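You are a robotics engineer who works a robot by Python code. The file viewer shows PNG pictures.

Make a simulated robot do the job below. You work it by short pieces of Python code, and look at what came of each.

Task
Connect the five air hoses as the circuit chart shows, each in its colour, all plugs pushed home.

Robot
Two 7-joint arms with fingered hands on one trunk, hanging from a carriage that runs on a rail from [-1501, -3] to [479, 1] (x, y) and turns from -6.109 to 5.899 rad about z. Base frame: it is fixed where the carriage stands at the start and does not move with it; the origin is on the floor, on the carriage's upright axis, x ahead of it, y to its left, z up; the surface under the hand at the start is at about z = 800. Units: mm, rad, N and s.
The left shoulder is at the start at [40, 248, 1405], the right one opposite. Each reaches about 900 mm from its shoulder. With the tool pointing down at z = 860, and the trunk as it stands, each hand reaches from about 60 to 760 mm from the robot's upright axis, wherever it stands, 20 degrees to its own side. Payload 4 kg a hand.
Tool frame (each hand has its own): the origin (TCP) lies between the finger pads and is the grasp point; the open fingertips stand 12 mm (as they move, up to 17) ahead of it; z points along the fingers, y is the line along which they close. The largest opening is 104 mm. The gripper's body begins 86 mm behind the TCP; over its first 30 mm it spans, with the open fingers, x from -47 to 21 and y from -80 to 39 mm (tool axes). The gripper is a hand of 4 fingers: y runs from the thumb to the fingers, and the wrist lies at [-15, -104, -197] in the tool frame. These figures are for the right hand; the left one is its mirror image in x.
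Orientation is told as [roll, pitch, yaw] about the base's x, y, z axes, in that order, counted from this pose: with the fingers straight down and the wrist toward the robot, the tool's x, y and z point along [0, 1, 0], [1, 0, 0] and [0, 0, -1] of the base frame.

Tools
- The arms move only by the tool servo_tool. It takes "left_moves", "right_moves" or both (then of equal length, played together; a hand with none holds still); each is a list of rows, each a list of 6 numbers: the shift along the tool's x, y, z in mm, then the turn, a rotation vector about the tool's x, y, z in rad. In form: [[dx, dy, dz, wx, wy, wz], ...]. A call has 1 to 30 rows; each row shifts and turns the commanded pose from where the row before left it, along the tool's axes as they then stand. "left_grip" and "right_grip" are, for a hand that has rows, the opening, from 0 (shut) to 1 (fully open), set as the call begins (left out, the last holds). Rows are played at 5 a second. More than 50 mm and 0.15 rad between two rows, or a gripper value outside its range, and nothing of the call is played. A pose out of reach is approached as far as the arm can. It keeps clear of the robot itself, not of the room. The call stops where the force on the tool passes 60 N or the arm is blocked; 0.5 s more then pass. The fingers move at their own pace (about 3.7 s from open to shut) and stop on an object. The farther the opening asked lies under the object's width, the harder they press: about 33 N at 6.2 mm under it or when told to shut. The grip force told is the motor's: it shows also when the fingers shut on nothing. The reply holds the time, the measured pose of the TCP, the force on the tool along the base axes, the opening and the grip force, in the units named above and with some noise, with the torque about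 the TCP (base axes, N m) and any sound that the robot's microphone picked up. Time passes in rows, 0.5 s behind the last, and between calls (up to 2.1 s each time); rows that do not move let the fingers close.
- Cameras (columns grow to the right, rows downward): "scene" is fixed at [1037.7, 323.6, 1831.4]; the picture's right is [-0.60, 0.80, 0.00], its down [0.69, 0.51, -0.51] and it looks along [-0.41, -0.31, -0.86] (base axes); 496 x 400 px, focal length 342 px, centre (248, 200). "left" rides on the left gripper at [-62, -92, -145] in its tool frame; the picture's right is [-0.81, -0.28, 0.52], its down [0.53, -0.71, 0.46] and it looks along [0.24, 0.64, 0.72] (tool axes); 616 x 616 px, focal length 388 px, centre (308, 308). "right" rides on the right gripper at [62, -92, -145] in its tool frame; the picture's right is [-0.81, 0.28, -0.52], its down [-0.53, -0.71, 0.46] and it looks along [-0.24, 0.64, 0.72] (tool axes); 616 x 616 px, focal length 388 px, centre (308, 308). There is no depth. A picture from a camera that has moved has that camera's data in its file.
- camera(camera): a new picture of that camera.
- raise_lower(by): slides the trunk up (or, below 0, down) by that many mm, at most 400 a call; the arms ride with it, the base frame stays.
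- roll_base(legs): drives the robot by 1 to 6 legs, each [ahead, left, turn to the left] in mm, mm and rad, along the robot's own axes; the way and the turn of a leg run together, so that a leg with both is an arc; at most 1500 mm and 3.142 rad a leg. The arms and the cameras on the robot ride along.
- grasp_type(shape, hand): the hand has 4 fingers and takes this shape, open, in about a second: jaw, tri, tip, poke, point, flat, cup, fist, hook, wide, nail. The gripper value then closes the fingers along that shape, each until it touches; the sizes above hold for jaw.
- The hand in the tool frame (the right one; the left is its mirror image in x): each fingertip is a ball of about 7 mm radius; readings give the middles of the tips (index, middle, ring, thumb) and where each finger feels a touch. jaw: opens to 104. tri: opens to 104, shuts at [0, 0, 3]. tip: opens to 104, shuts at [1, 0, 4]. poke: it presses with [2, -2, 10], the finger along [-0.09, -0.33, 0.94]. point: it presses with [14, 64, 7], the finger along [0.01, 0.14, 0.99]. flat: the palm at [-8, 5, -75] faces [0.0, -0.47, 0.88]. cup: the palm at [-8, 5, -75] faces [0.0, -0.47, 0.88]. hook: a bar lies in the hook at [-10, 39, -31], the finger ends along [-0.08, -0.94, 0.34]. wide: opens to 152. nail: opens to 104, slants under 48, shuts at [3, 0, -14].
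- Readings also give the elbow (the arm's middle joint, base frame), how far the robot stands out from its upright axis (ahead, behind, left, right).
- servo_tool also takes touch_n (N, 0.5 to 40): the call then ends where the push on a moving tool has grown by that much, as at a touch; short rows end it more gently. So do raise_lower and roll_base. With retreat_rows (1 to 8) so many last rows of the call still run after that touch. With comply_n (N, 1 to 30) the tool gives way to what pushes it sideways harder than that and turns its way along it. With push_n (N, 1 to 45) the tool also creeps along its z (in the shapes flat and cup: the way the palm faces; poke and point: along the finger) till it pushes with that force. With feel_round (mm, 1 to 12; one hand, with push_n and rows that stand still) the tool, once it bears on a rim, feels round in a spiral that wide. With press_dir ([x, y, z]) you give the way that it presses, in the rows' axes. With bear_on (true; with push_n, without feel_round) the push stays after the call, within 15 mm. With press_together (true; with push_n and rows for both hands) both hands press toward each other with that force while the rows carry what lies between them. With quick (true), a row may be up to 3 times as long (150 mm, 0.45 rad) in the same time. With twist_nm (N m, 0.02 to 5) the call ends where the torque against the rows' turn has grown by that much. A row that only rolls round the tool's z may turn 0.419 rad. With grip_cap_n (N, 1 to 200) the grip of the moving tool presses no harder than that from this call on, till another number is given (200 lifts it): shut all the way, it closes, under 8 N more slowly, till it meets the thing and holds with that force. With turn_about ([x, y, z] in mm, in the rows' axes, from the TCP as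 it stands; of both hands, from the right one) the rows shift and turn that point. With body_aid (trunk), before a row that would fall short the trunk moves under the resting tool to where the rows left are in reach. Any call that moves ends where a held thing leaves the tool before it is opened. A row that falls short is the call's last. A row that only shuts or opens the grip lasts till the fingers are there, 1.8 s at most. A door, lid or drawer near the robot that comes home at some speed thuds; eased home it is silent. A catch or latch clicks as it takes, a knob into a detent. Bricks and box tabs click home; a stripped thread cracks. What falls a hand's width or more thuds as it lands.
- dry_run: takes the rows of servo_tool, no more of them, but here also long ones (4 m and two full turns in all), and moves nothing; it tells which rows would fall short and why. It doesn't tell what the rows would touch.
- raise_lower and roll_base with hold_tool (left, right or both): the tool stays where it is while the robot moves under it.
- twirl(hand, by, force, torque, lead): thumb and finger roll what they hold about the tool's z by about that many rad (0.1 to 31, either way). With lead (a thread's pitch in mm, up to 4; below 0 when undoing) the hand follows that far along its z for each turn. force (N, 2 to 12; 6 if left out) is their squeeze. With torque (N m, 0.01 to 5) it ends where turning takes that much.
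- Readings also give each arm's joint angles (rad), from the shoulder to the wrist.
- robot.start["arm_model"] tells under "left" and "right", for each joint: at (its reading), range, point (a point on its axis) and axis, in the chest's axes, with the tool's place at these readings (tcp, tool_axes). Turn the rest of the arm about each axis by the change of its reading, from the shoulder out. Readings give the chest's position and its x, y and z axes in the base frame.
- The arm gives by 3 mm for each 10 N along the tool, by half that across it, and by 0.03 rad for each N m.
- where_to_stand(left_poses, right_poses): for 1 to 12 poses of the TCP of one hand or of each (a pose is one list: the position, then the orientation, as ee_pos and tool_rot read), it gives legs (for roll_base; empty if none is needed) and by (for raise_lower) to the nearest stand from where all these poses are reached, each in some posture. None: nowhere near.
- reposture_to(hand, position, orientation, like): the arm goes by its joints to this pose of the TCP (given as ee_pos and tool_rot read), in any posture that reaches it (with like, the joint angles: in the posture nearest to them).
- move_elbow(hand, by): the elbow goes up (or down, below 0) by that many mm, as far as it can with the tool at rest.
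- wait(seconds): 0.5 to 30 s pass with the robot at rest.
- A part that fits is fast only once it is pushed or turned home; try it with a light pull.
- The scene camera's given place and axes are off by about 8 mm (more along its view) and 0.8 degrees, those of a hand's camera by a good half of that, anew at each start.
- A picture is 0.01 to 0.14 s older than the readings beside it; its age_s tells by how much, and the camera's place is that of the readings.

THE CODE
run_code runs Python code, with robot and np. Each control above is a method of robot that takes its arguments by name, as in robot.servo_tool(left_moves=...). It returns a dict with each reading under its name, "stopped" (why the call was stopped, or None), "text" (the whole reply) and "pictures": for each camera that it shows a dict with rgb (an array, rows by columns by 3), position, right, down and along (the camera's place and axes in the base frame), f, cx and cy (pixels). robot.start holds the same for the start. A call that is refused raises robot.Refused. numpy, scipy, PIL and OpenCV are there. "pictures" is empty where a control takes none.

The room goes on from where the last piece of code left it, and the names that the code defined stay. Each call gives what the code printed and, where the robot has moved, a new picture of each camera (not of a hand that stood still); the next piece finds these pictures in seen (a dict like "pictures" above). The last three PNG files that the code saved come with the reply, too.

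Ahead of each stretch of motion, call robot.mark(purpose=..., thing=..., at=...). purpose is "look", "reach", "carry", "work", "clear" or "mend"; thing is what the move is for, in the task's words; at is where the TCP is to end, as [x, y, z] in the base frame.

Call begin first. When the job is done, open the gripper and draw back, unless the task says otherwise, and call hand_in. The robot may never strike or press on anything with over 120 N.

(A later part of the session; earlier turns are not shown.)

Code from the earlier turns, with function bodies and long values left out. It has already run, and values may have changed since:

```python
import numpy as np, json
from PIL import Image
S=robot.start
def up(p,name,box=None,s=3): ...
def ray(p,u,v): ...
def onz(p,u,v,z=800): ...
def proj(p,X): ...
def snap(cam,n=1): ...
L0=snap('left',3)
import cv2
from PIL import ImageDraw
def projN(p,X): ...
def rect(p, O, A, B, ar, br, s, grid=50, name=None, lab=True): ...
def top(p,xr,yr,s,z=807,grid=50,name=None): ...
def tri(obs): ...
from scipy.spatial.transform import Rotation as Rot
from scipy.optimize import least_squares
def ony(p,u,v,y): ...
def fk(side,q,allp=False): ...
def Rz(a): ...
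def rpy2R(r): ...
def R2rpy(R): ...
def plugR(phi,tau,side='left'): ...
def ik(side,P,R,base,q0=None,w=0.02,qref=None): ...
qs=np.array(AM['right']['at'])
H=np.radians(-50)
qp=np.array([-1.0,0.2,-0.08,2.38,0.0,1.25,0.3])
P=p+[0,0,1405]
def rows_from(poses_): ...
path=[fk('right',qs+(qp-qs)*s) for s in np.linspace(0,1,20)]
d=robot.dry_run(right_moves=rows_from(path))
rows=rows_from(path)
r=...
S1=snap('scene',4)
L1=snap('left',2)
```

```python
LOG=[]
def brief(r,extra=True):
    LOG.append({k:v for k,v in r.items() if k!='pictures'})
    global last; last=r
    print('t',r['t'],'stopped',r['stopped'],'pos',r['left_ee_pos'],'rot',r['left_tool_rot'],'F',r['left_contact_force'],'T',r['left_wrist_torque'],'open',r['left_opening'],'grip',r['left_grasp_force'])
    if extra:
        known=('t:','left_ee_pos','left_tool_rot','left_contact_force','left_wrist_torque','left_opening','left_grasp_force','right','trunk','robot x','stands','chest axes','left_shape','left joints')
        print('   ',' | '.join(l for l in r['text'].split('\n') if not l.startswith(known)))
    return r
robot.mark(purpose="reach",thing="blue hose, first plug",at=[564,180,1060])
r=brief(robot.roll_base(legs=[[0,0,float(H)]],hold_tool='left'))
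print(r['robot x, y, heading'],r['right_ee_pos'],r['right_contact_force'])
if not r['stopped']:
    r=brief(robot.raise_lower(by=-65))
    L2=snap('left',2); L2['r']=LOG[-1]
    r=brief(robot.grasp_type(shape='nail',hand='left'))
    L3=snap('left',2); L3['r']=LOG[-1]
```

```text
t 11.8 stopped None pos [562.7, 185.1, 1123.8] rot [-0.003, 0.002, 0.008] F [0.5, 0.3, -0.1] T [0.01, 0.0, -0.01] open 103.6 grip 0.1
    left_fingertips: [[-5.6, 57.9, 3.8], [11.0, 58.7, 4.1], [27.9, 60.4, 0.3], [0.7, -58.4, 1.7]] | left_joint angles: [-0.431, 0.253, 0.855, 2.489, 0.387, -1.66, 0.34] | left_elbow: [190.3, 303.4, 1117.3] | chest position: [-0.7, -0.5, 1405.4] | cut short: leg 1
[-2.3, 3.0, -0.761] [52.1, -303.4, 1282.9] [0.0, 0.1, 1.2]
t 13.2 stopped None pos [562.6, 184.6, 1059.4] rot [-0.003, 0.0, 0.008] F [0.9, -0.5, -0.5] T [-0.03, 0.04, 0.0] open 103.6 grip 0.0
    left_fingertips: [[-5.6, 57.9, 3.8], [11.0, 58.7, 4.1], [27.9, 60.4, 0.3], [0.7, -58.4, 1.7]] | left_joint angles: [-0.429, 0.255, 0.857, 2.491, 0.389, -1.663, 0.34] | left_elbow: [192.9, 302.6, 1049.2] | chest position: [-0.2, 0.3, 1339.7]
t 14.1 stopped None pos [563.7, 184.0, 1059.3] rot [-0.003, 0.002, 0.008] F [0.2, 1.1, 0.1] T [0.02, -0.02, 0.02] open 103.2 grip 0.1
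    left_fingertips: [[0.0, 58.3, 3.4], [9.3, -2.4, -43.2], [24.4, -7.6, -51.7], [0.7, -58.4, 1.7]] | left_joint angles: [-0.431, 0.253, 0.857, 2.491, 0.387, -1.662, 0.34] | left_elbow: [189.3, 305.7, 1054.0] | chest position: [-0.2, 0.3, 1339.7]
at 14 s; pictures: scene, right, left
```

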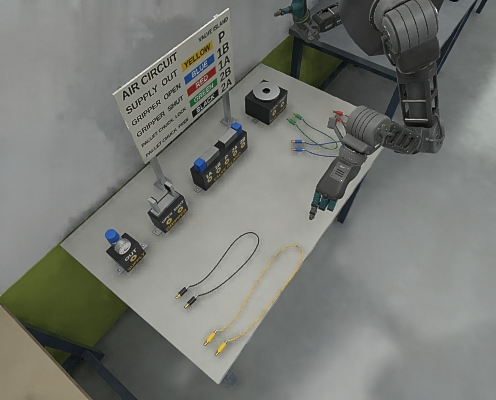

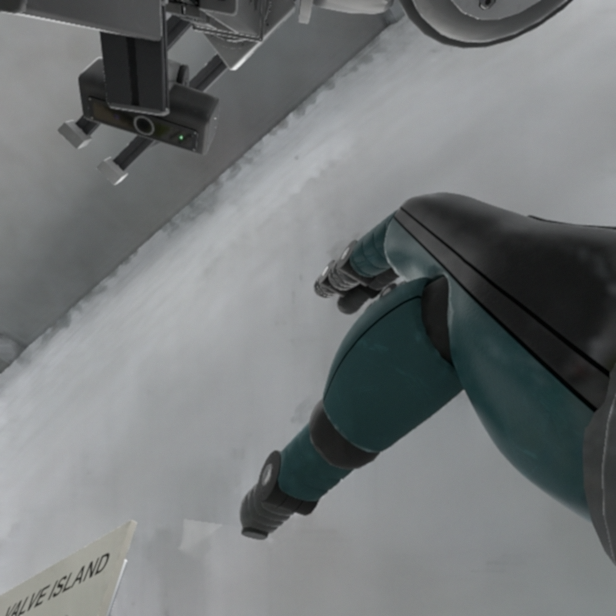

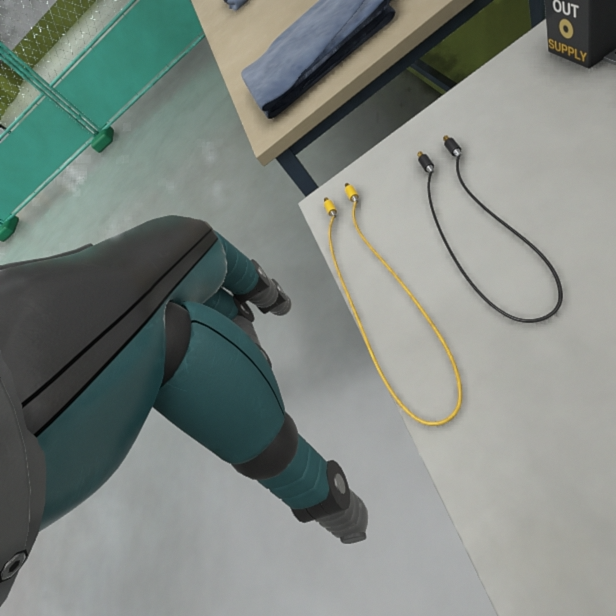

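```python
from scipy.spatial.transform import Slerp
from scipy.interpolate import PchipInterpolator
def cur(r=None):
    r=r or last; return np.array(r['left_ee_pos'],float),rpy2R(r['left_tool_rot'])
def mkpath(way,step=38,rstep=0.11,start=None):
    W=[start or cur()]+[(np.array(P,float),R) for P,R in way]
    seg=[max(np.linalg.norm(b[0]-a[0])/step,np.linalg.norm(Rot.from_matrix(a[1].T@b[1]).as_rotvec())/rstep,1e-3) for a,b in zip(W[:-1],W[1:])]
    s=np.r_[0,np.cumsum(seg)]
    Pi=PchipInterpolator(s,np.array([w[0] for w in W])); Ri=Slerp(s,Rot.from_matrix([w[1] for w in W]))
    n=max(1,int(np.ceil(s[-1])))
    while True:
        u=np.linspace(0,1,n+1); u=u-0.5*np.sin(2*np.pi*u)/(2*np.pi) if n>3 else u
        ss=np.clip(u*s[-1],0,s[-1])
        rows=rows_from(list(zip(Pi(ss),Ri(ss).as_matrix())))
        if max(np.linalg.norm(x[:3]) for x in rows)<min(49,1.3*step) and max(np.linalg.norm(x[3:]) for x in rows)<min(0.147,1.3*rstep): return rows
        n+=1
def go(way,step=38,rstep=0.11,check=True,start=None,**kw):
    rows=mkpath(way,step,rstep,start)
    for i in range(0,len(rows),30):
        if check:
            d=robot.dry_run(left_moves=rows[i:i+30])
            if not d['text'].startswith('every row'): print(d['text']); raise RuntimeError('dry run')
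        r=brief(robot.servo_tool(left_moves=rows[i:i+30],**kw))
        if r['stopped']: break
    return r
VIEWS={'L0':L0,'L2':L2,'L3':L3}; L0['r']={k:v for k,v in S.items() if k!='pictures'}
def look(name,n=2):
    p=snap('left',n); p['r']=LOG[-1]; VIEWS[name]=p; return p
TAU=22
robot.mark(purpose="reach",thing="blue hose, first plug",at=[255,-45,812])
r=go([([400,50,1010],plugR(-80,14))],left_grip=0.28); v=look('v1'); up(v,'a.png',None,2)
r=go([([285,-25,930],plugR(-66,TAU))]); v=look('v2'); up(v,'b.png',None,2)
```

```text
left hand would fall short: row 1, 2, 3, 4, 5, 6, 7 (row 1: joint 4 at its end (1 is at the shoulder); short by 8.0 mm and 0.017 rad; the last pose is in reach with the trunk moved by 150.0 mm; with body_aid the robot looks for a place from which the rows are in reach)
left fingertips at the last pose, as now bent (base frame): [[457.0, 60.0, 1007.0], [393.0, 69.0, 1049.0], [386.0, 86.0, 1054.0], [341.0, 40.0, 1008.0]]
Traceback (most recent call last):
  File "code14", line 32, in <module>
    r=go([([400,50,1010],plugR(-80,14))],left_grip=0.28); v=look('v1'); up(v,'a.png',None,2)
  File "code14", line 23, in go
    if not d['text'].startswith('every row'): print(d['text']); raise RuntimeError('dry run')
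                                                                ^^^^^^^^^^^^^^^^^^^^^^^^^^^^^
RuntimeError: dry run
at 14 s; pictures: scene
```

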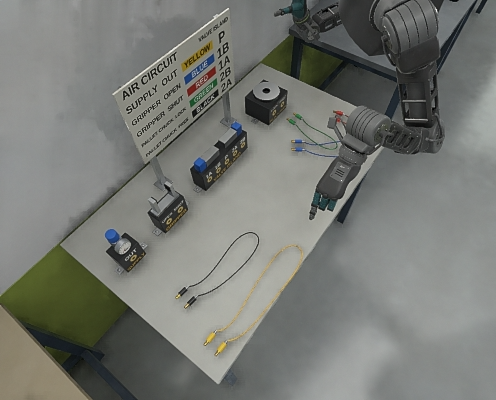

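```python
w1=([480,-30,925],plugR(-85,18)); w2=([290,-45,880],plugR(-64,TAU))
print(robot.dry_run(left_moves=mkpath([w1])+mkpath([w2],start=(np.array(w1[0],float),w1[1])))['text'])
robot.mark(purpose="reach",thing="blue hose, first plug",at=[255,-45,812])
r=go([w1],left_grip=0.28); v=look('v1'); up(v,'a.png',None,2)
r=go([w2]); v=look('v2'); up(v,'b.png',None,2)
```

```text
left hand would fall short: row 3, 4, 11, 12, 13, 14 (row 3: joint 4 at its end (1 is at the shoulder); short by 39.0 mm and 0.052 rad; another posture of the arm reaches the last pose; with body_aid the robot looks for a place from which the rows are in reach)
left fingertips at the last pose, as now bent (base frame): [[342.0, -20.0, 877.0], [276.0, -23.0, 916.0], [264.0, -9.0, 919.0], [237.0, -71.0, 878.0]]
left hand would fall short: row 3, 4 (row 3: joint 4 at its end (1 is at the shoulder); short by 39.0 mm and 0.052 rad; another posture of the arm reaches the last pose; with body_aid the robot looks for a place from which the rows are in reach)
left fingertips at the last pose, as now bent (base frame): [[537.0, -25.0, 922.0], [474.0, -8.0, 963.0], [469.0, 10.0, 967.0], [421.0, -35.0, 923.0]]
Traceback (most recent call last):
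  File "code15", line 5, in <module>
    r=go([w1],left_grip=0.28); v=look('v1'); up(v,'a.png',None,2)
  File "code14", line 23, in go
    if not d['text'].startswith('every row'): print(d['text']); raise RuntimeError('dry run')
                                                                ^^^^^^^^^^^^^^^^^^^^^^^^^^^^^
RuntimeError: dry run
at 14 s; pictures: scene
```

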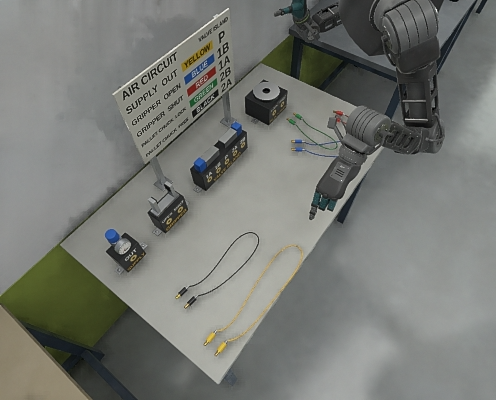

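```python
def shoulder():
    return np.array(last['chest position'])+np.array(last['chest axes']).T@[40,248.3,0]
def along(rows,start=None):
    P,R=start or cur(); out=[]
    for x in rows:
        P=P+R@x[:3]; R=R@Rot.from_rotvec(x[3:]).as_matrix(); out.append((P,R))
    return out
def wd(rows,start=None):
    return np.round([np.linalg.norm(P+R@[15,-104,-197]-shoulder()) for P,R in along(rows,start)])
w0=([560,70,965],plugR(-88,8)); w1=([480,-45,895],plugR(-87,20)); w2=([285,-50,865],plugR(-62,TAU))
rows=mkpath([w0,w1])+mkpath([w2],start=(np.array(w1[0],float),w1[1]))
print(shoulder(),wd(rows))
d=robot.dry_run(left_moves=rows)['text']; print(d)
if d.startswith('every'):
    robot.mark(purpose="reach",thing="blue hose, first plug",at=[255,-45,812])
    r=go([w0,w1],left_grip=0.28); v=look('v1'); up(v,'a.png',None,2)
    r=go([w2]); v=look('v2'); up(v,'b.png',None,2)
```

```text
[ 199.742  152.856 1339.7  ] [280. 284. 294. 309. 324. 331. 334. 336. 338. 332. 325. 323. 330. 340. 348.]
every row is in reach
left fingertips at the last pose, as now bent (base frame): [[336.0, -23.0, 862.0], [270.0, -29.0, 901.0], [258.0, -15.0, 903.0], [233.0, -78.0, 863.0]]
t 16.4 stopped None pos [478.3, -45.1, 895.6] rot [-0.347, -0.002, 0.051] F [0.2, 0.2, -0.1] T [0.02, 0.0, -0.03] open 29.5 grip 0.0
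    left_fingertips: [[-1.3, 21.6, -14.1], [8.9, -4.3, -47.6], [25.2, -7.1, -54.5], [-2.3, -22.5, -16.2]] | left_joint angles: [-0.564, 0.211, 0.01, 2.286, -0.194, -1.087, 1.129] | left_elbow: [144.7, 301.8, 1056.5] | chest position: [-0.2, 0.4, 1340.1]
t 18.2 stopped None pos [286.5, -51.0, 865.5] rot [-0.387, -0.003, 0.489] F [0.4, 0.2, -1.0] T [-0.04, 0.01, 0.0] open 29.5 grip 0.0
    left_fingertips: [[-1.3, 21.6, -14.1], [8.9, -4.3, -47.6], [25.2, -7.1, -54.5], [-2.3, -22.5, -16.2]] | left_joint angles: [-0.735, 0.202, -0.623, 2.244, -1.009, -1.422, 2.061] | left_elbow: [89.6, 323.0, 1086.2] | chest position: [0.1, -0.5, 1341.2]
at 18 s; pictures: scene, left, a.png, b.png
```

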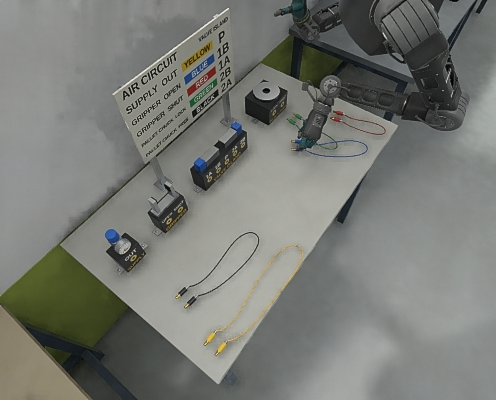

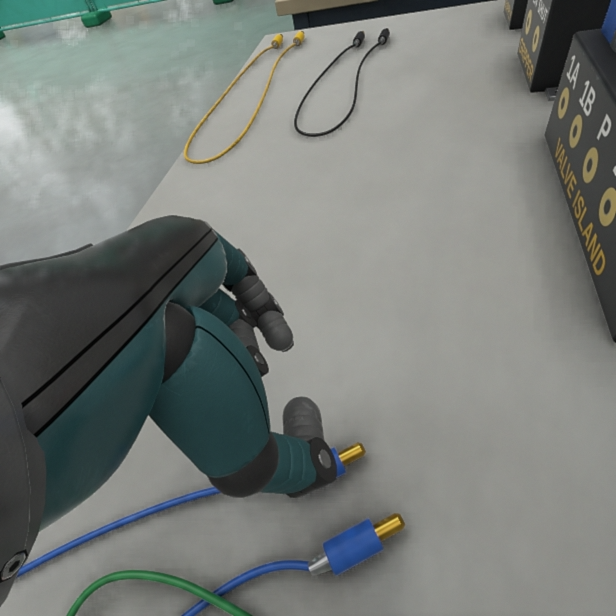

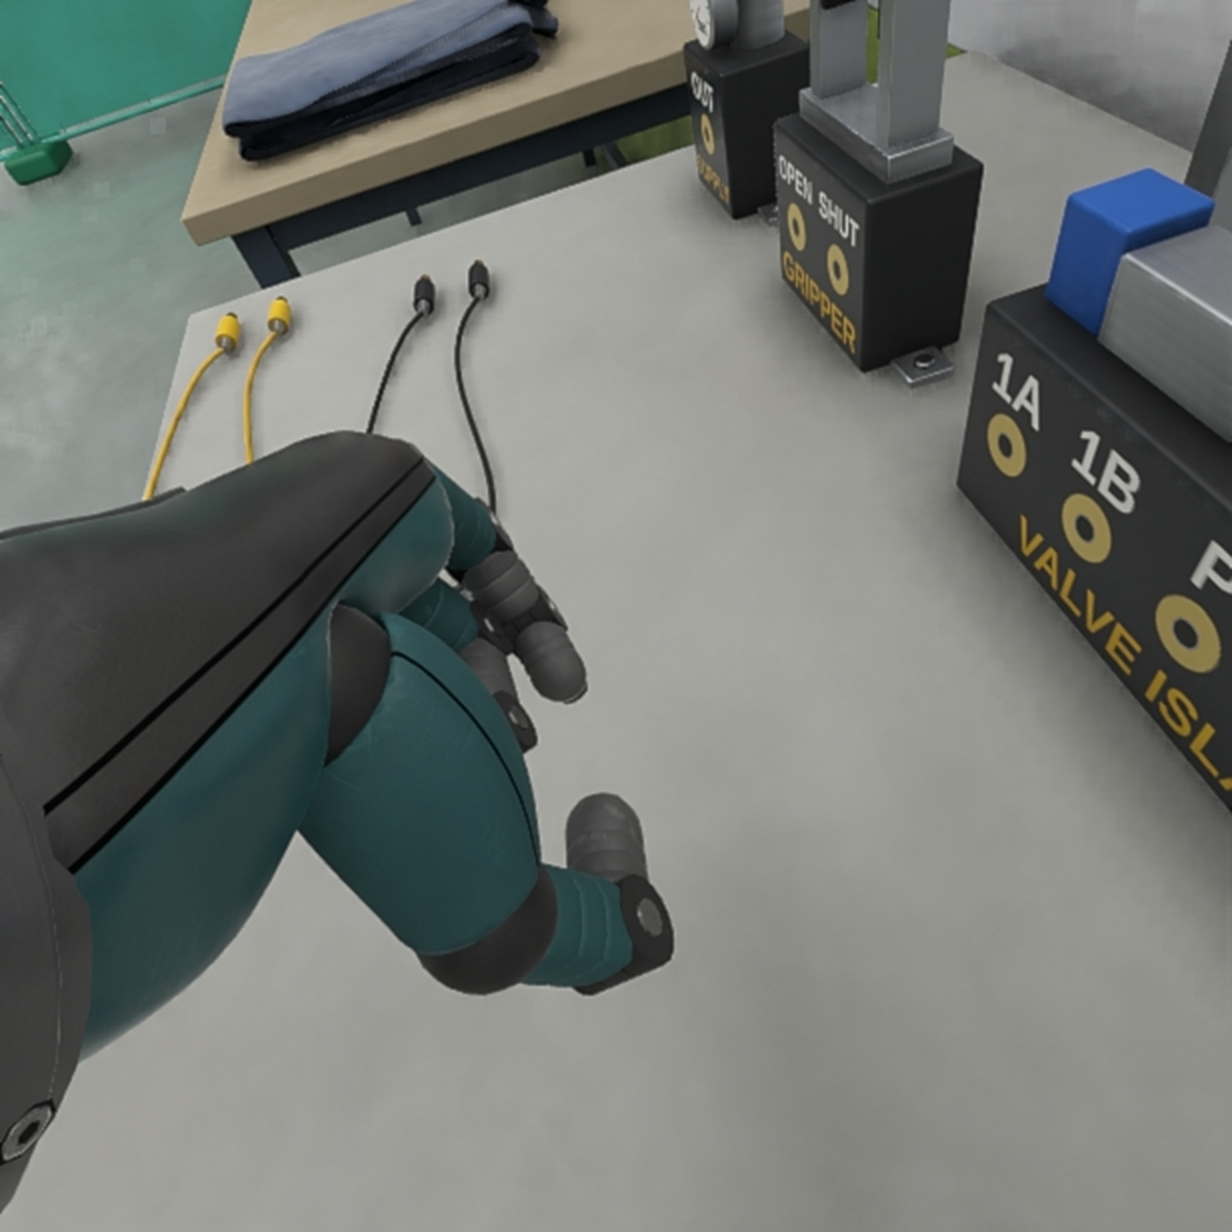

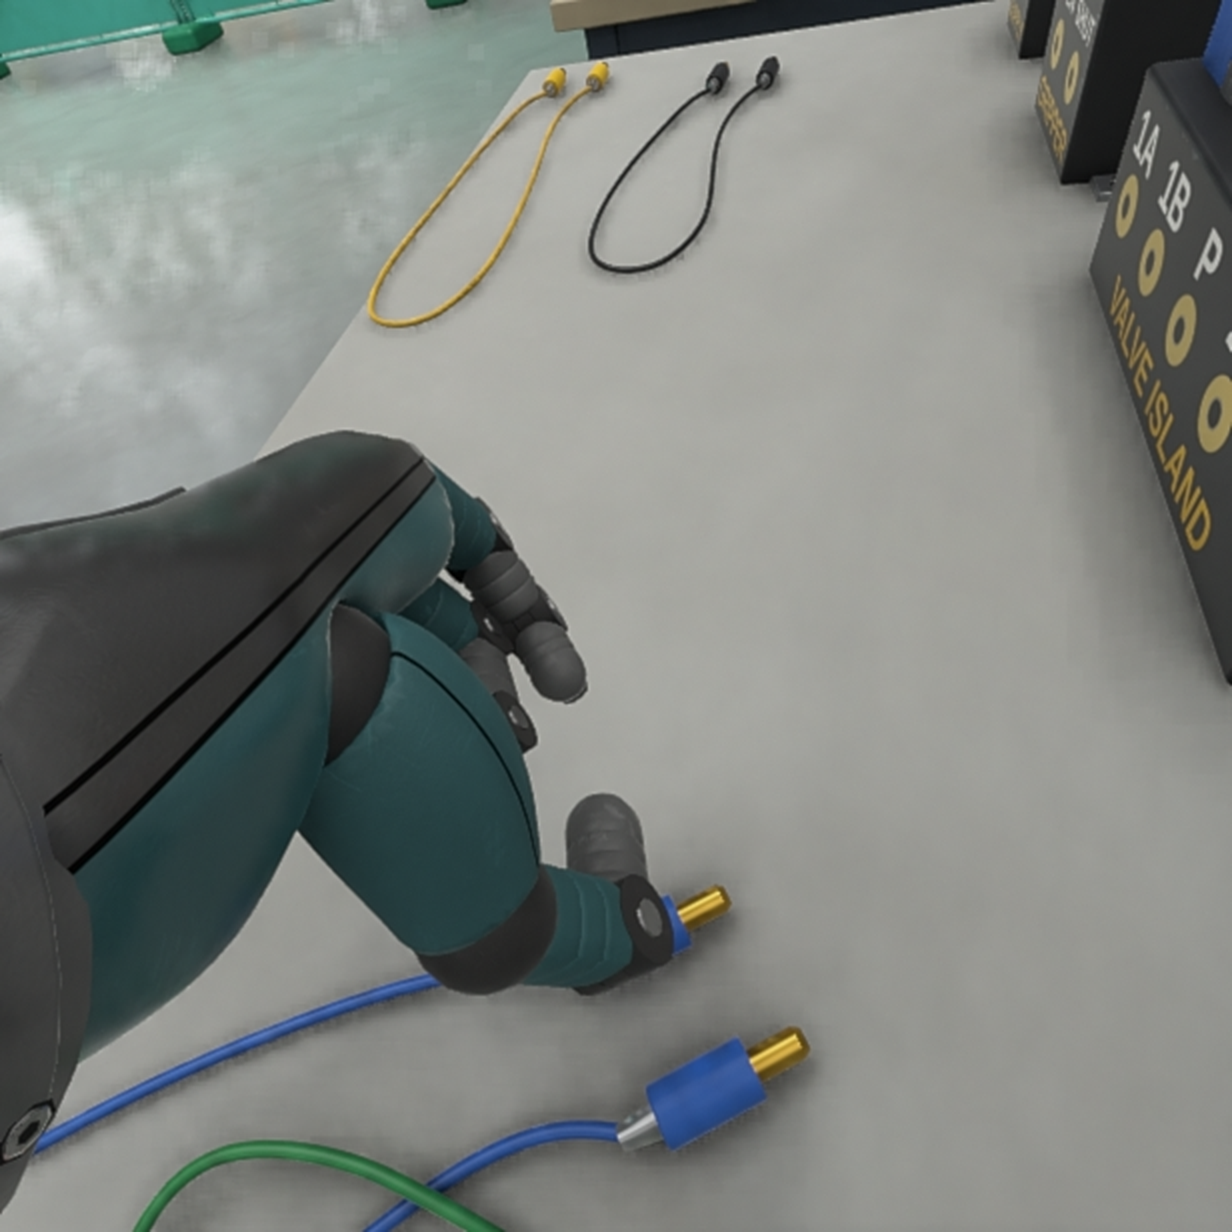

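```python
def camR(p): 
    M=np.stack([p['right'],p['down'],p['along']],1); U,_,Vt=np.linalg.svd(M); return U@Vt
for k,p in VIEWS.items():
    P,R=cur(p['r']); pf,Rf=fk('left',p['r']['left_joint angles']); C=np.array(p['r']['chest axes']).T
    pf=C@pf+p['r']['chest position']; Rf=C@Rf
    if k=='L0': Mref=Rf.T@camR(p)
    print(k,R.T@(p['position']-P),Rot.from_matrix(R.T@camR(p)@Mref.T).as_rotvec()*1000,'| fk',Rf.T@(p['position']-pf),Rot.from_matrix(Rf.T@camR(p)@Mref.T).as_rotvec()*1000)
v2=VIEWS['v2']; v1=VIEWS['v1']
def mark_pts(p,pts,box,s,name,rad=None):
    im=Image.fromarray(np.asarray(p['rgb']).astype(np.uint8)).crop(box); im=im.resize((im.width*s,im.height*s),Image.BICUBIC); D=ImageDraw.Draw(im)
    for X in pts:
        uv,z=projN(p,np.array(X)); u,v=(uv-box[:2])*s
        D.ellipse([u-2,v-2,u+2,v+2],fill=(255,0,0))
        if rad: q=rad*p['f']/z*s; D.ellipse([u-q,v-q,u+q,v+q],outline=(255,0,0))
    im.save(name)
P,R=cur(v2['r'])
mark_pts(v2,[P+R@t for t in np.array(v2['r']['left_fingertips'])[[0,3]]],(220,290,380,500),6,'a.png',7)
up(v2,'b.png',(290,490,420,590),10)
rect(v1,[0,-205,0],[1,0,0],[0,0,1],(630,450),(900,790),7,10,'c.png')
```

```text
L0 [ -61.436  -91.75  -144.222] [ 1.435 -0.258 -0.8  ] | fk [ -61.103  -90.972 -144.403] [-0.  0.  0.]
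L2 [ -61.913  -91.095 -146.515] [-1.433 -1.59  -0.749] | fk [ -62.263  -91.402 -145.674] [-0.391 -1.384 -2.956]
L3 [ -61.303  -92.482 -145.932] [-2.926 -1.445 -1.191] | fk [ -62.572  -91.233 -145.976] [-0.973 -2.44  -1.488]
v1 [ -61.585  -91.75  -144.662] [-1.743 -3.983 -3.329] | fk [ -62.242  -90.848 -145.448] [-1.392 -2.332 -2.605]
v2 [ -61.101  -91.136 -146.12 ] [ 1.9   -0.78  -1.466] | fk [ -61.393  -90.736 -146.217] [ 0.374 -1.233 -1.085]
at 18 s; pictures: a.png, b.png, c.png
```

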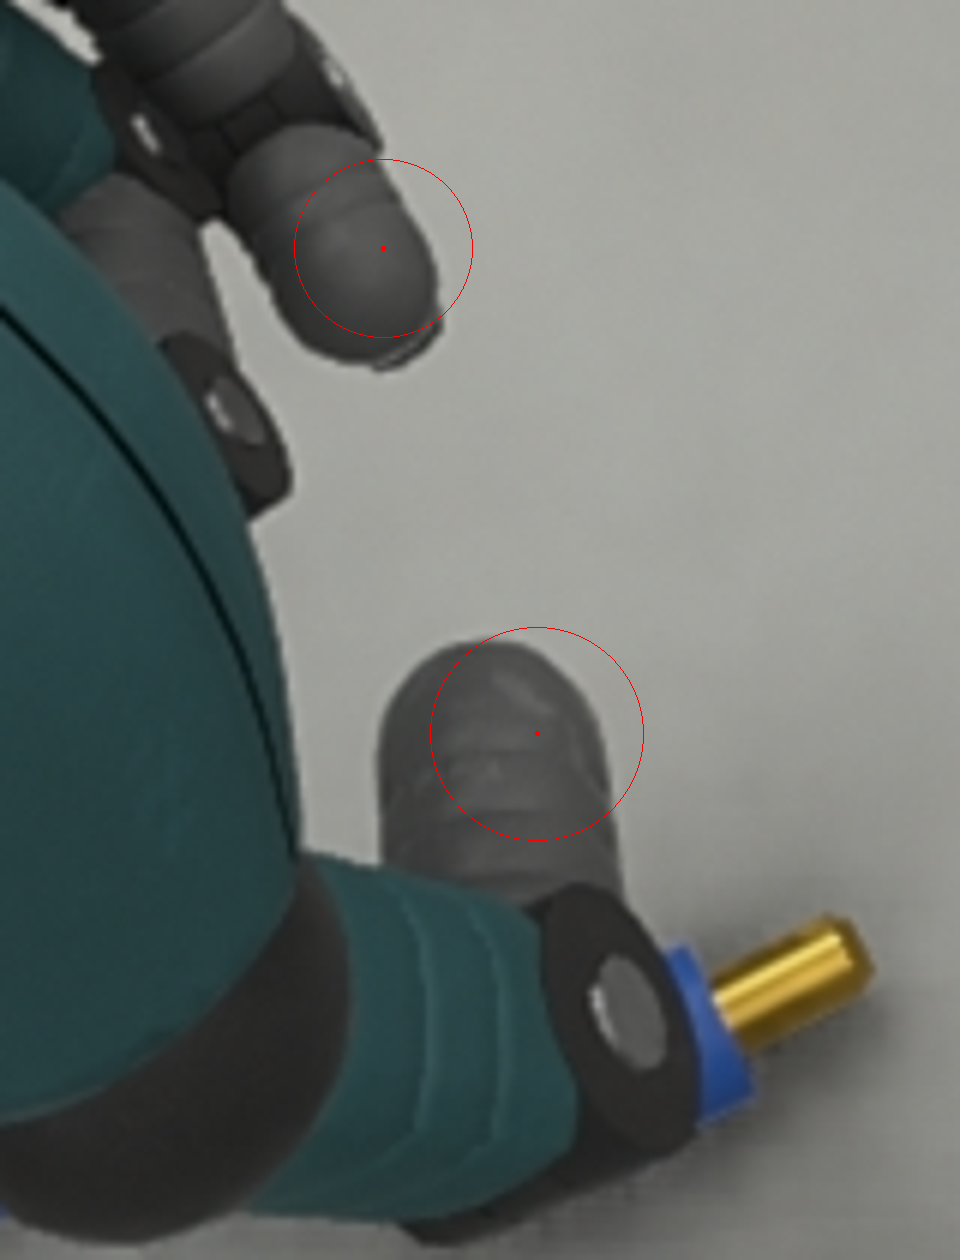

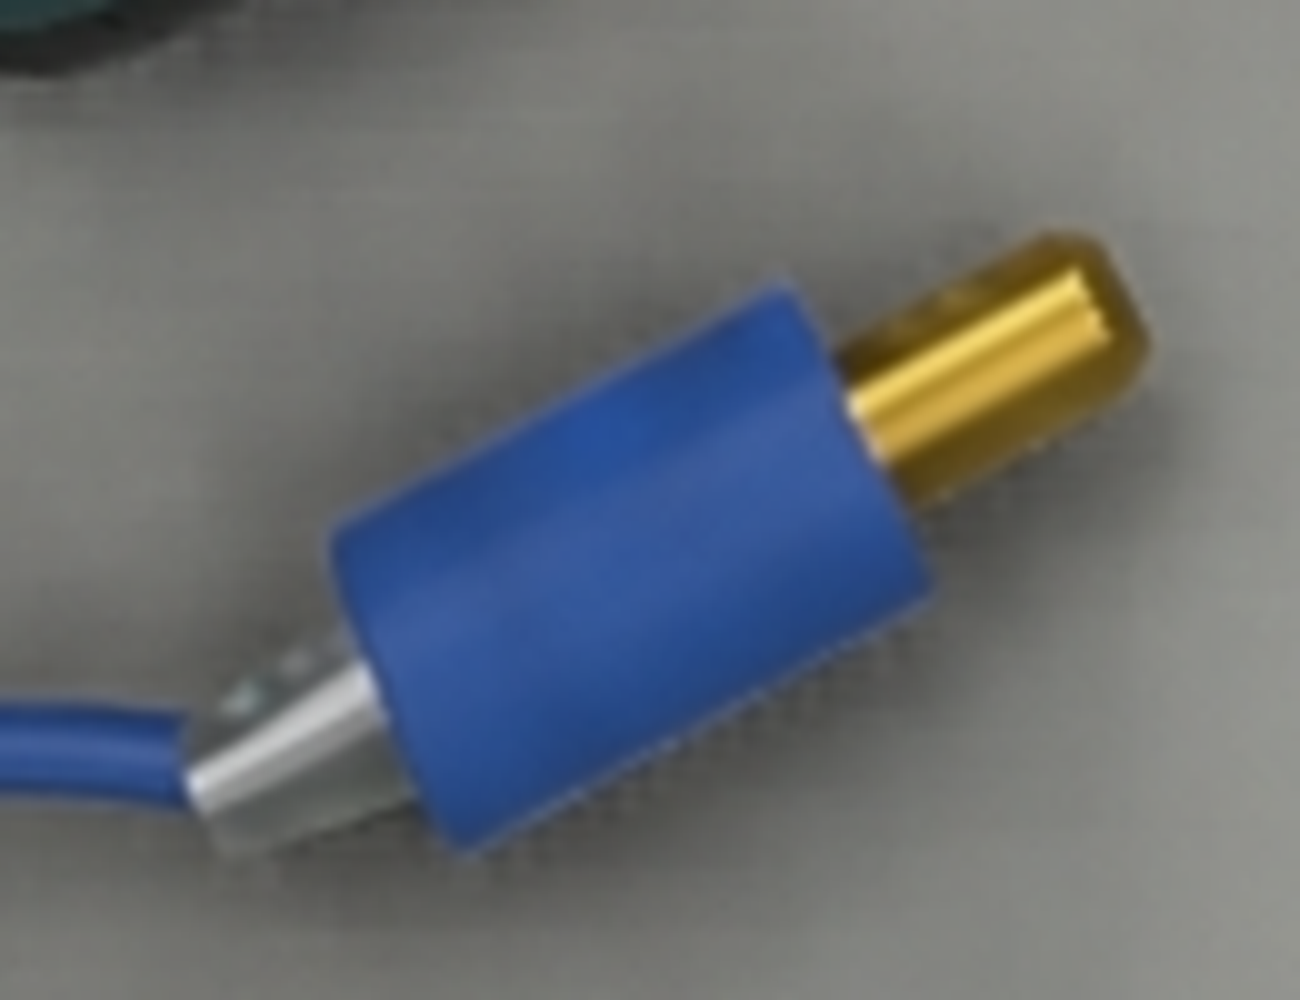

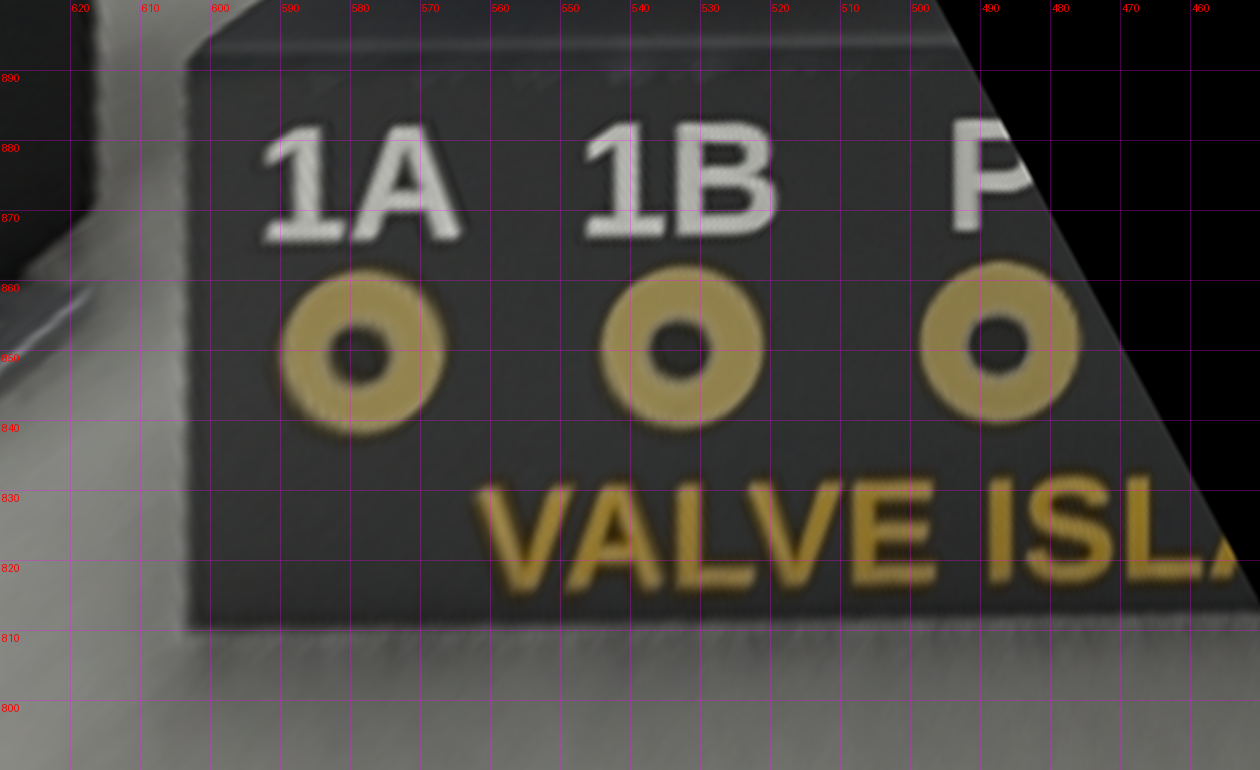

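```python
def sample(p,uv):
    uv=np.asarray(uv); sh=uv.shape[:-1]
    from scipy.ndimage import map_coordinates
    c=[uv[...,1].ravel()-0.5,uv[...,0].ravel()-0.5]
    return np.stack([map_coordinates(p['rgb'][...,k],c,order=1,mode='nearest') for k in range(3)],-1).reshape(*sh,3)
def ringfit(p,u,v,y=-212,maskf=None):
    X0=ony(p,u,v,y); g=np.arange(-15.5,15.51,0.33); A,Bz=np.meshgrid(g,g)
    for it in range(2):
        m=np.hypot(A,Bz)<15
        X=X0+np.stack([A[m],0*A[m],Bz[m]],-1); uv,_=projN(p,X)
        ok=(uv.min(1)>1)&(uv.max(1)<615)
        if maskf: ok&=maskf(uv)
        c=sample(p,uv[ok]); I=c@[0.35,0.55,0.1]; a=A[m][ok]; b=Bz[m][ok]
        def f(t):
            rr=np.hypot(a-t[0],b-t[1]); sg=lambda x:0.5+0.5*np.tanh(x/t[4])
            return t[5]+t[6]*sg(t[2]-rr)*sg(rr-t[3])-I
        s=least_squares(f,[0,0,12,4.7,0.8,50,80],loss='soft_l1',f_scale=8); t=s.x; X0=X0+[t[0],0,t[1]]
    return proj(p,X0),t[2],t[3],np.sqrt(np.mean(s.fun**2))
def blob(p,u,v,kind,w=11):
    im=p['rgb']; u0,v0=int(u-w),int(v-w); c=im[v0:v0+2*w+1,u0:u0+2*w+1]
    W=np.clip((c[...,1]-c[...,2]-55)/40,0,1) if kind=='y' else np.clip((110-c.max(-1))/40,0,1)
    W=cv2.morphologyEx(W.astype(np.float32),cv2.MORPH_OPEN,cv2.getStructuringElement(cv2.MORPH_ELLIPSE,(5,5)))
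    yy,xx=np.mgrid[:W.shape[0],:W.shape[1]]
    return np.array([u0+0.5+(W*xx).sum()/W.sum(),v0+0.5+(W*yy).sum()/W.sum()])
OBS=[]
for k,n,u,v in [('L0','OUT',562.4,76.3),('L2','OUT',566,29),('L3','OUT',566,29),('v1','OUT',354,67),('v1','OPEN',398,113),('v1','SHUT',419,135),('v1','1A',503,222),('v1','1B',543,264),('v1','P',594,317),('v2','OPEN',528.5,22),('v2','SHUT',535.5,38),('v2','1A',563.5,103),('v2','1B',575.5,131),('v2','P',590,165),('v2','2A',608,207)]:
    uv,ro,ri,e=ringfit(VIEWS[k],u,v); print(k,n,uv,round(ro,2),round(ri,2),round(e,1)); OBS.append((k,n,uv,0.25))
for k,n,u,v in [('L0','y1',344.5,233),('L0','y2',364.5,219.5),('L3','y1',330,206),('L3','y2',351,192),('v1','y1',114,164),('v1','y2',140,157),('v2','y1',277.5,41),('v2','y2',299,38)]:
    uv=blob(VIEWS[k],u,v,'y'); print(k,n,uv); OBS.append((k,n,uv,1.0))
def sheet(items,name,w=12,s=10,cols=6):
    n=len(items); I=Image.new('RGB',(cols*2*w*s,((n-1)//cols+1)*2*w*s))
    for i,(k,nm,u,v) in enumerate(items):
        u,v=int(u),int(v)
        c=Image.fromarray(VIEWS[k]['rgb'].astype(np.uint8)).crop((u-w,v-w,u+w,v+w)).resize((2*w*s,2*w*s),Image.BICUBIC); D=ImageDraw.Draw(c,'RGBA')
        D.line([w*s,0,w*s,2*w*s],fill=(255,0,0,90)); D.line([0,w*s,2*w*s,w*s],fill=(255,0,0,90)); D.text((2,2),f'{k} {nm} {u},{v}',fill=(255,0,0,255))
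        I.paste(c,((i%cols)*2*w*s,(i//cols)*2*w*s))
    I.save(name)
items=[('L0','tc',314,227),('L3','tc',298,203),('v1','tc',94,157),('v2','tc',265,35),('L0','sc',584,111),('L3','sc',587,66),('v1','sc',367,109),('v2','sc',510,29),('v1','gc',431,186),('v2','gc',531,92),('v1','vc',478,242),('v2','vc',544,136),('L0','nt',278,187),('L3','nt',263,165),('v1','nt',98,123),('v2','nt',278,15),('L0','kb',465,186),('v1','kb',239,147)]
sheet(items,'a.png')
```

```text
L0 OUT [562.48   76.397] 12.48 4.52 5.4
L2 OUT [565.867  30.446] 12.48 4.57 5.5
L3 OUT [566.011  28.88 ] 12.48 4.59 5.8
v1 OUT [353.789  67.643] 12.24 4.49 12.0
v1 OPEN [398.168 113.596] 12.38 4.51 6.9
v1 SHUT [418.729 135.051] 12.36 4.48 7.4
v1 1A [502.928 222.794] 12.12 4.57 5.8
v1 1B [542.68  264.231] 12.07 4.57 5.2
v1 P [593.131 316.809] 11.95 4.52 4.7
v2 OPEN [528.527  22.182] 12.23 4.0 9.6
v2 SHUT [535.68   38.971] 12.21 4.42 8.7
v2 1A [563.243 103.321] 12.23 4.59 6.9
v2 1B [575.386 131.38 ] 12.17 4.54 7.1
v2 P [589.925 165.366] 12.1 4.56 6.6
v2 2A [607.602 206.977] 11.92 4.62 7.5
L0 y1 [344.059 232.38 ]
L0 y2 [364.084 218.996]
L3 y1 [329.066 205.616]
L3 y2 [350.295 190.935]
v1 y1 [114.15  163.573]
v1 y2 [139.608 155.078]
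v2 y1 [278.283  38.61 ]
v2 y2 [299.816  35.721]
at 18 s; pictures: a.png
```

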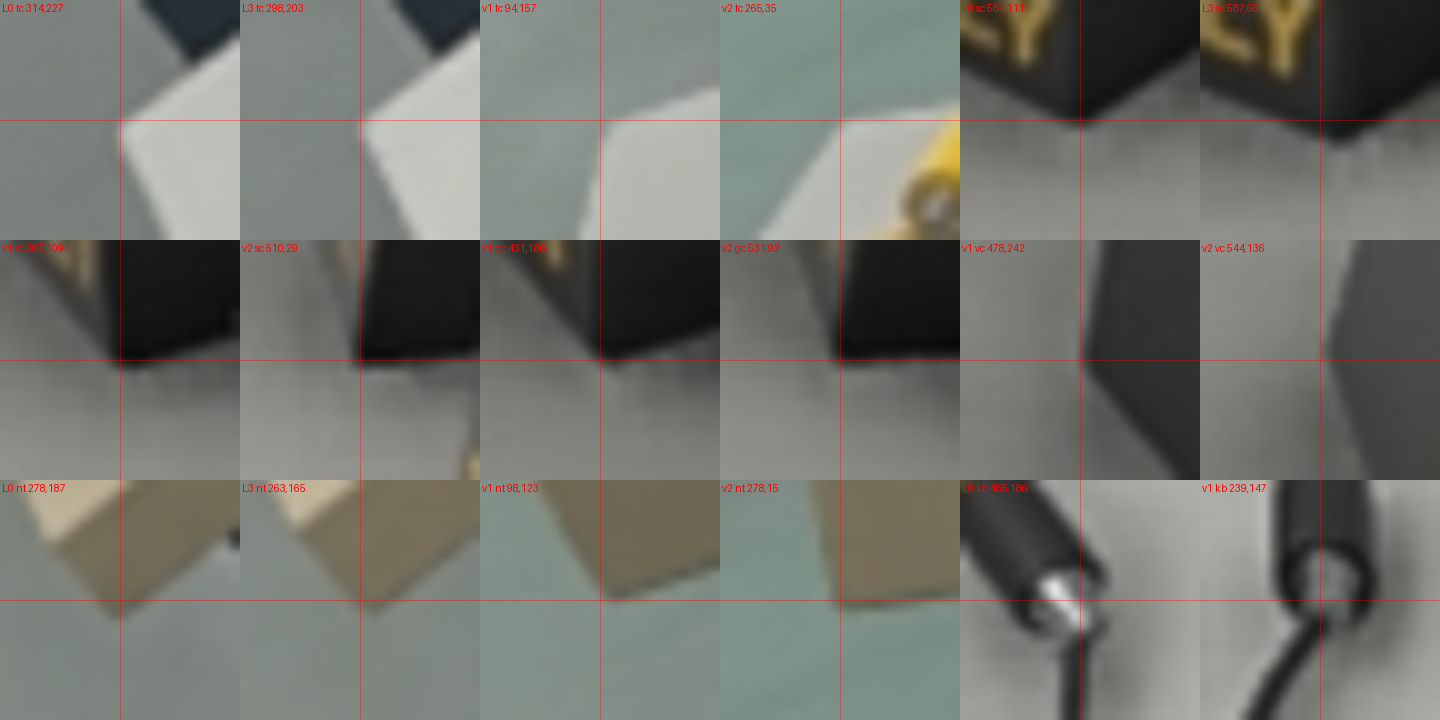

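```python
for k,n,u,v in [('L0','tc',313.7,227.8),('L3','tc',297.9,203.7),('v1','tc',94.7,157.3),('v2','tc',265,34.8),('L0','sc',583.9,112),('L3','sc',588.9,68.8),('v1','sc',366.8,110.2),('v2','sc',509.4,29.8),('v1','gc',431.6,186.8),('v2','gc',530.5,92.5),('v1','vc',478.5,242),('v2','vc',544.6,135.5),('L0','nt',277.7,189.2),('L3','nt',264,166.6),('v1','nt',98.9,123.3),('v2','nt',277.5,16)]:
    OBS.append((k,n,np.array([u,v]),0.6))
TOBS=[([-1.3,21.6,-14.1],[278.3,335.8]),([-2.3,-22.5,-16.2],[302,415.3]),([0.7,-58.4,1.7],[350.8,525]),([-5.6,57.9,3.8],[288,298.3]),([11,58.7,4.1],[265,313.8])]
PORTS=['OUT','OPEN','SHUT','1A','1B','P','2A','2B','LOCK','FREE']
def est3(p):
    P,R=cur(p['r']); pf,Rf=fk('left',p['r']['left_joint angles']); C=np.array(p['r']['chest axes']).T
    return (P,R),(C@pf+p['r']['chest position'],Rot.from_matrix(C@Rf).as_matrix())
def nominal():
    ts=[];Ms=[]
    for p in VIEWS.values():
        for P,R in est3(p): ts.append(R.T@(p['position']-P)); Ms.append(R.T@camR(p))
    return np.mean(ts,0),Rot.from_matrix(Ms).mean().as_matrix()
def BA(dist=False,sp=0.4,sr=0.0012,verbose=True,tw=2.0):
    global TN,MN,TC,MC,PT,DV,K1
    TN,MN=nominal()
    ks=sorted({o[0] for o in OBS}); ns=sorted({o[1] for o in OBS})
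    X0=[]
    for n in ns:
        ob=[(VIEWS[o[0]],*o[2]) for o in OBS if o[1]==n]
        X0.append(ony(*ob[0],-212) if n in PORTS else tri(ob)[0])
    base={k:(VIEWS[k]['position']-camR(VIEWS[k])@MN.T@TN,camR(VIEWS[k])@MN.T) for k in ks}
    E=lambda w: cv2.Rodrigues(np.array(w,float))[0]
    def un(x): return TN+x[:3],E(x[3:6]/1000)@MN,x[6:8],dict(zip(ks,x[8:8+6*len(ks)].reshape(-1,6))),dict(zip(ns,x[8+6*len(ks):].reshape(-1,3)))
    def pr(c,k1): 
        n=c[:2]/c[2]; return 308+387.9*(1+k1[1]/100)*n*(1+k1[0]/100*(n@n))
    def f(x):
        t,M,k1,dv,X=un(x); res=[]
        Rs={k:E(dv[k][3:]/1000)@base[k][1] for k in ks}
        for k,n,uv,s in OBS:
            res.append((pr(M.T@(Rs[k].T@(X[n]-base[k][0]-dv[k][:3])-t),k1)-uv)/s)
        for T,uv in TOBS: res.append((pr(M.T@(np.array(T)-t),k1)-uv)/tw)
        res+= [x[:3]/4,x[3:6]/8,k1/(3 if dist else 0.001)]
        for k in ks: res+=[dv[k][:3]/sp,dv[k][3:]/1000/sr]
        pp=np.array([X[n] for n in ns if n in PORTS]); res+=[(pp[:,1]-pp[:,1].mean())/0.3,(pp[:,2]-pp[:,2].mean())/0.3]
        zz=np.array([X[n][2] for n in ('tc','sc','gc','vc')]); res.append((zz-zz.mean())/0.7)
        return np.concatenate(res)
    s=least_squares(f,np.r_[np.zeros(8+6*len(ks)),np.ravel(X0)])
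    TC,MC,K1,DV,PT=un(s.x); sd=np.sqrt(np.diag(np.linalg.pinv(s.jac.T@s.jac)))
    print('mount',s.x[:8],'sd',sd[:8],'chi2',round(2*s.cost,1),'dof',len(s.fun)-len(s.x))
    if verbose:
        for n in ns: print(n,PT[n])
        for k in ks: print(k,DV[k])
    return s
s=BA(True,verbose=False); s=BA(False,0.05,0.0001,verbose=False); s=BA()
print(TN,TC)
```

```text
mount [-1.758  1.608  1.115 -0.593  2.252  7.929  0.198 -0.644] sd [0.772 1.267 1.355 3.066 2.554 2.241 0.303 0.729] chi2 21.8 dof 64
mount [-2.786 -0.081 -0.541 -4.697  4.757  8.664 -0.    -0.   ] sd [0.648 0.511 0.897 1.283 0.973 0.685 0.001 0.001] chi2 67.7 dof 64
mount [-1.816  0.756  0.887 -2.743  2.683  9.218  0.    -0.   ] sd [0.735 0.747 1.281 1.908 2.039 1.241 0.001 0.001] chi2 22.8 dof 64
1A [ 589.816 -215.78   839.016]
1B [ 541.926 -215.82   839.009]
2A [ 445.872 -215.781  838.977]
OPEN [ 796.326 -215.79   839.032]
OUT [ 954.403 -215.69   838.919]
P [ 494.138 -215.894  838.883]
SHUT [ 742.005 -215.767  839.035]
gc [ 712.316 -216.891  795.426]
nt [1293.627  243.263  767.715]
sc [ 915.733 -216.437  795.465]
tc [1062.031  203.433  795.334]
vc [ 618.067 -217.087  795.256]
y1 [991.45  156.439 805.007]
y2 [989.525 115.544 805.325]
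L0 [ 0.212 -0.02   0.259 -0.767 -1.493  0.62 ]
L2 [-0.052 -0.087  0.011 -0.215  0.064 -0.496]
L3 [-0.062 -0.073 -0.182  0.498  0.805 -0.606]
v1 [-0.158  0.155  0.116 -0.018 -0.216  0.616]
v2 [ 0.061  0.025 -0.204  0.079  1.132 -0.558]
[ -61.692  -91.341 -145.517] [ -63.507  -90.585 -144.63 ]
at 18 s; pictures: none, as the robot has not moved
```

```python
def toolpose(p):
    Rt=camR(p)@MN.T; return p['position']-Rt@TN,Rt
def fused(p):
    es=list(est3(p))+[toolpose(p)]
    return np.mean([e[0] for e in es],0),Rot.from_matrix([e[1] for e in es]).mean().as_matrix()
def cal(p,tool=False):
    k=p if isinstance(p,str) else None
    if k: p=VIEWS[k]
    P,R=toolpose(p)
    if k in DV: P=P+DV[k][:3]; R=Rot.from_rotvec(DV[k][3:]/1000).as_matrix()@R
    elif 'r' in p: P,R=fused(p)
    if tool: P,R=np.zeros(3),np.eye(3)
    q=dict(p); M=R@MC; q.update(position=P+R@TC,right=M[:,0],down=M[:,1],along=M[:,2],P=P,R=R); return q
c=cal('v2'); print(c['P'])
top(c,(190,300),(-110,-20),10,z=804.5,grid=10,name='a.png')
S2=snap('scene',4); top(S2,(-100,400),(-200,250),2.5,name='b.png')
```

```text
[286.059 -50.332 865.433]
at 18 s; pictures: a.png, b.png
```

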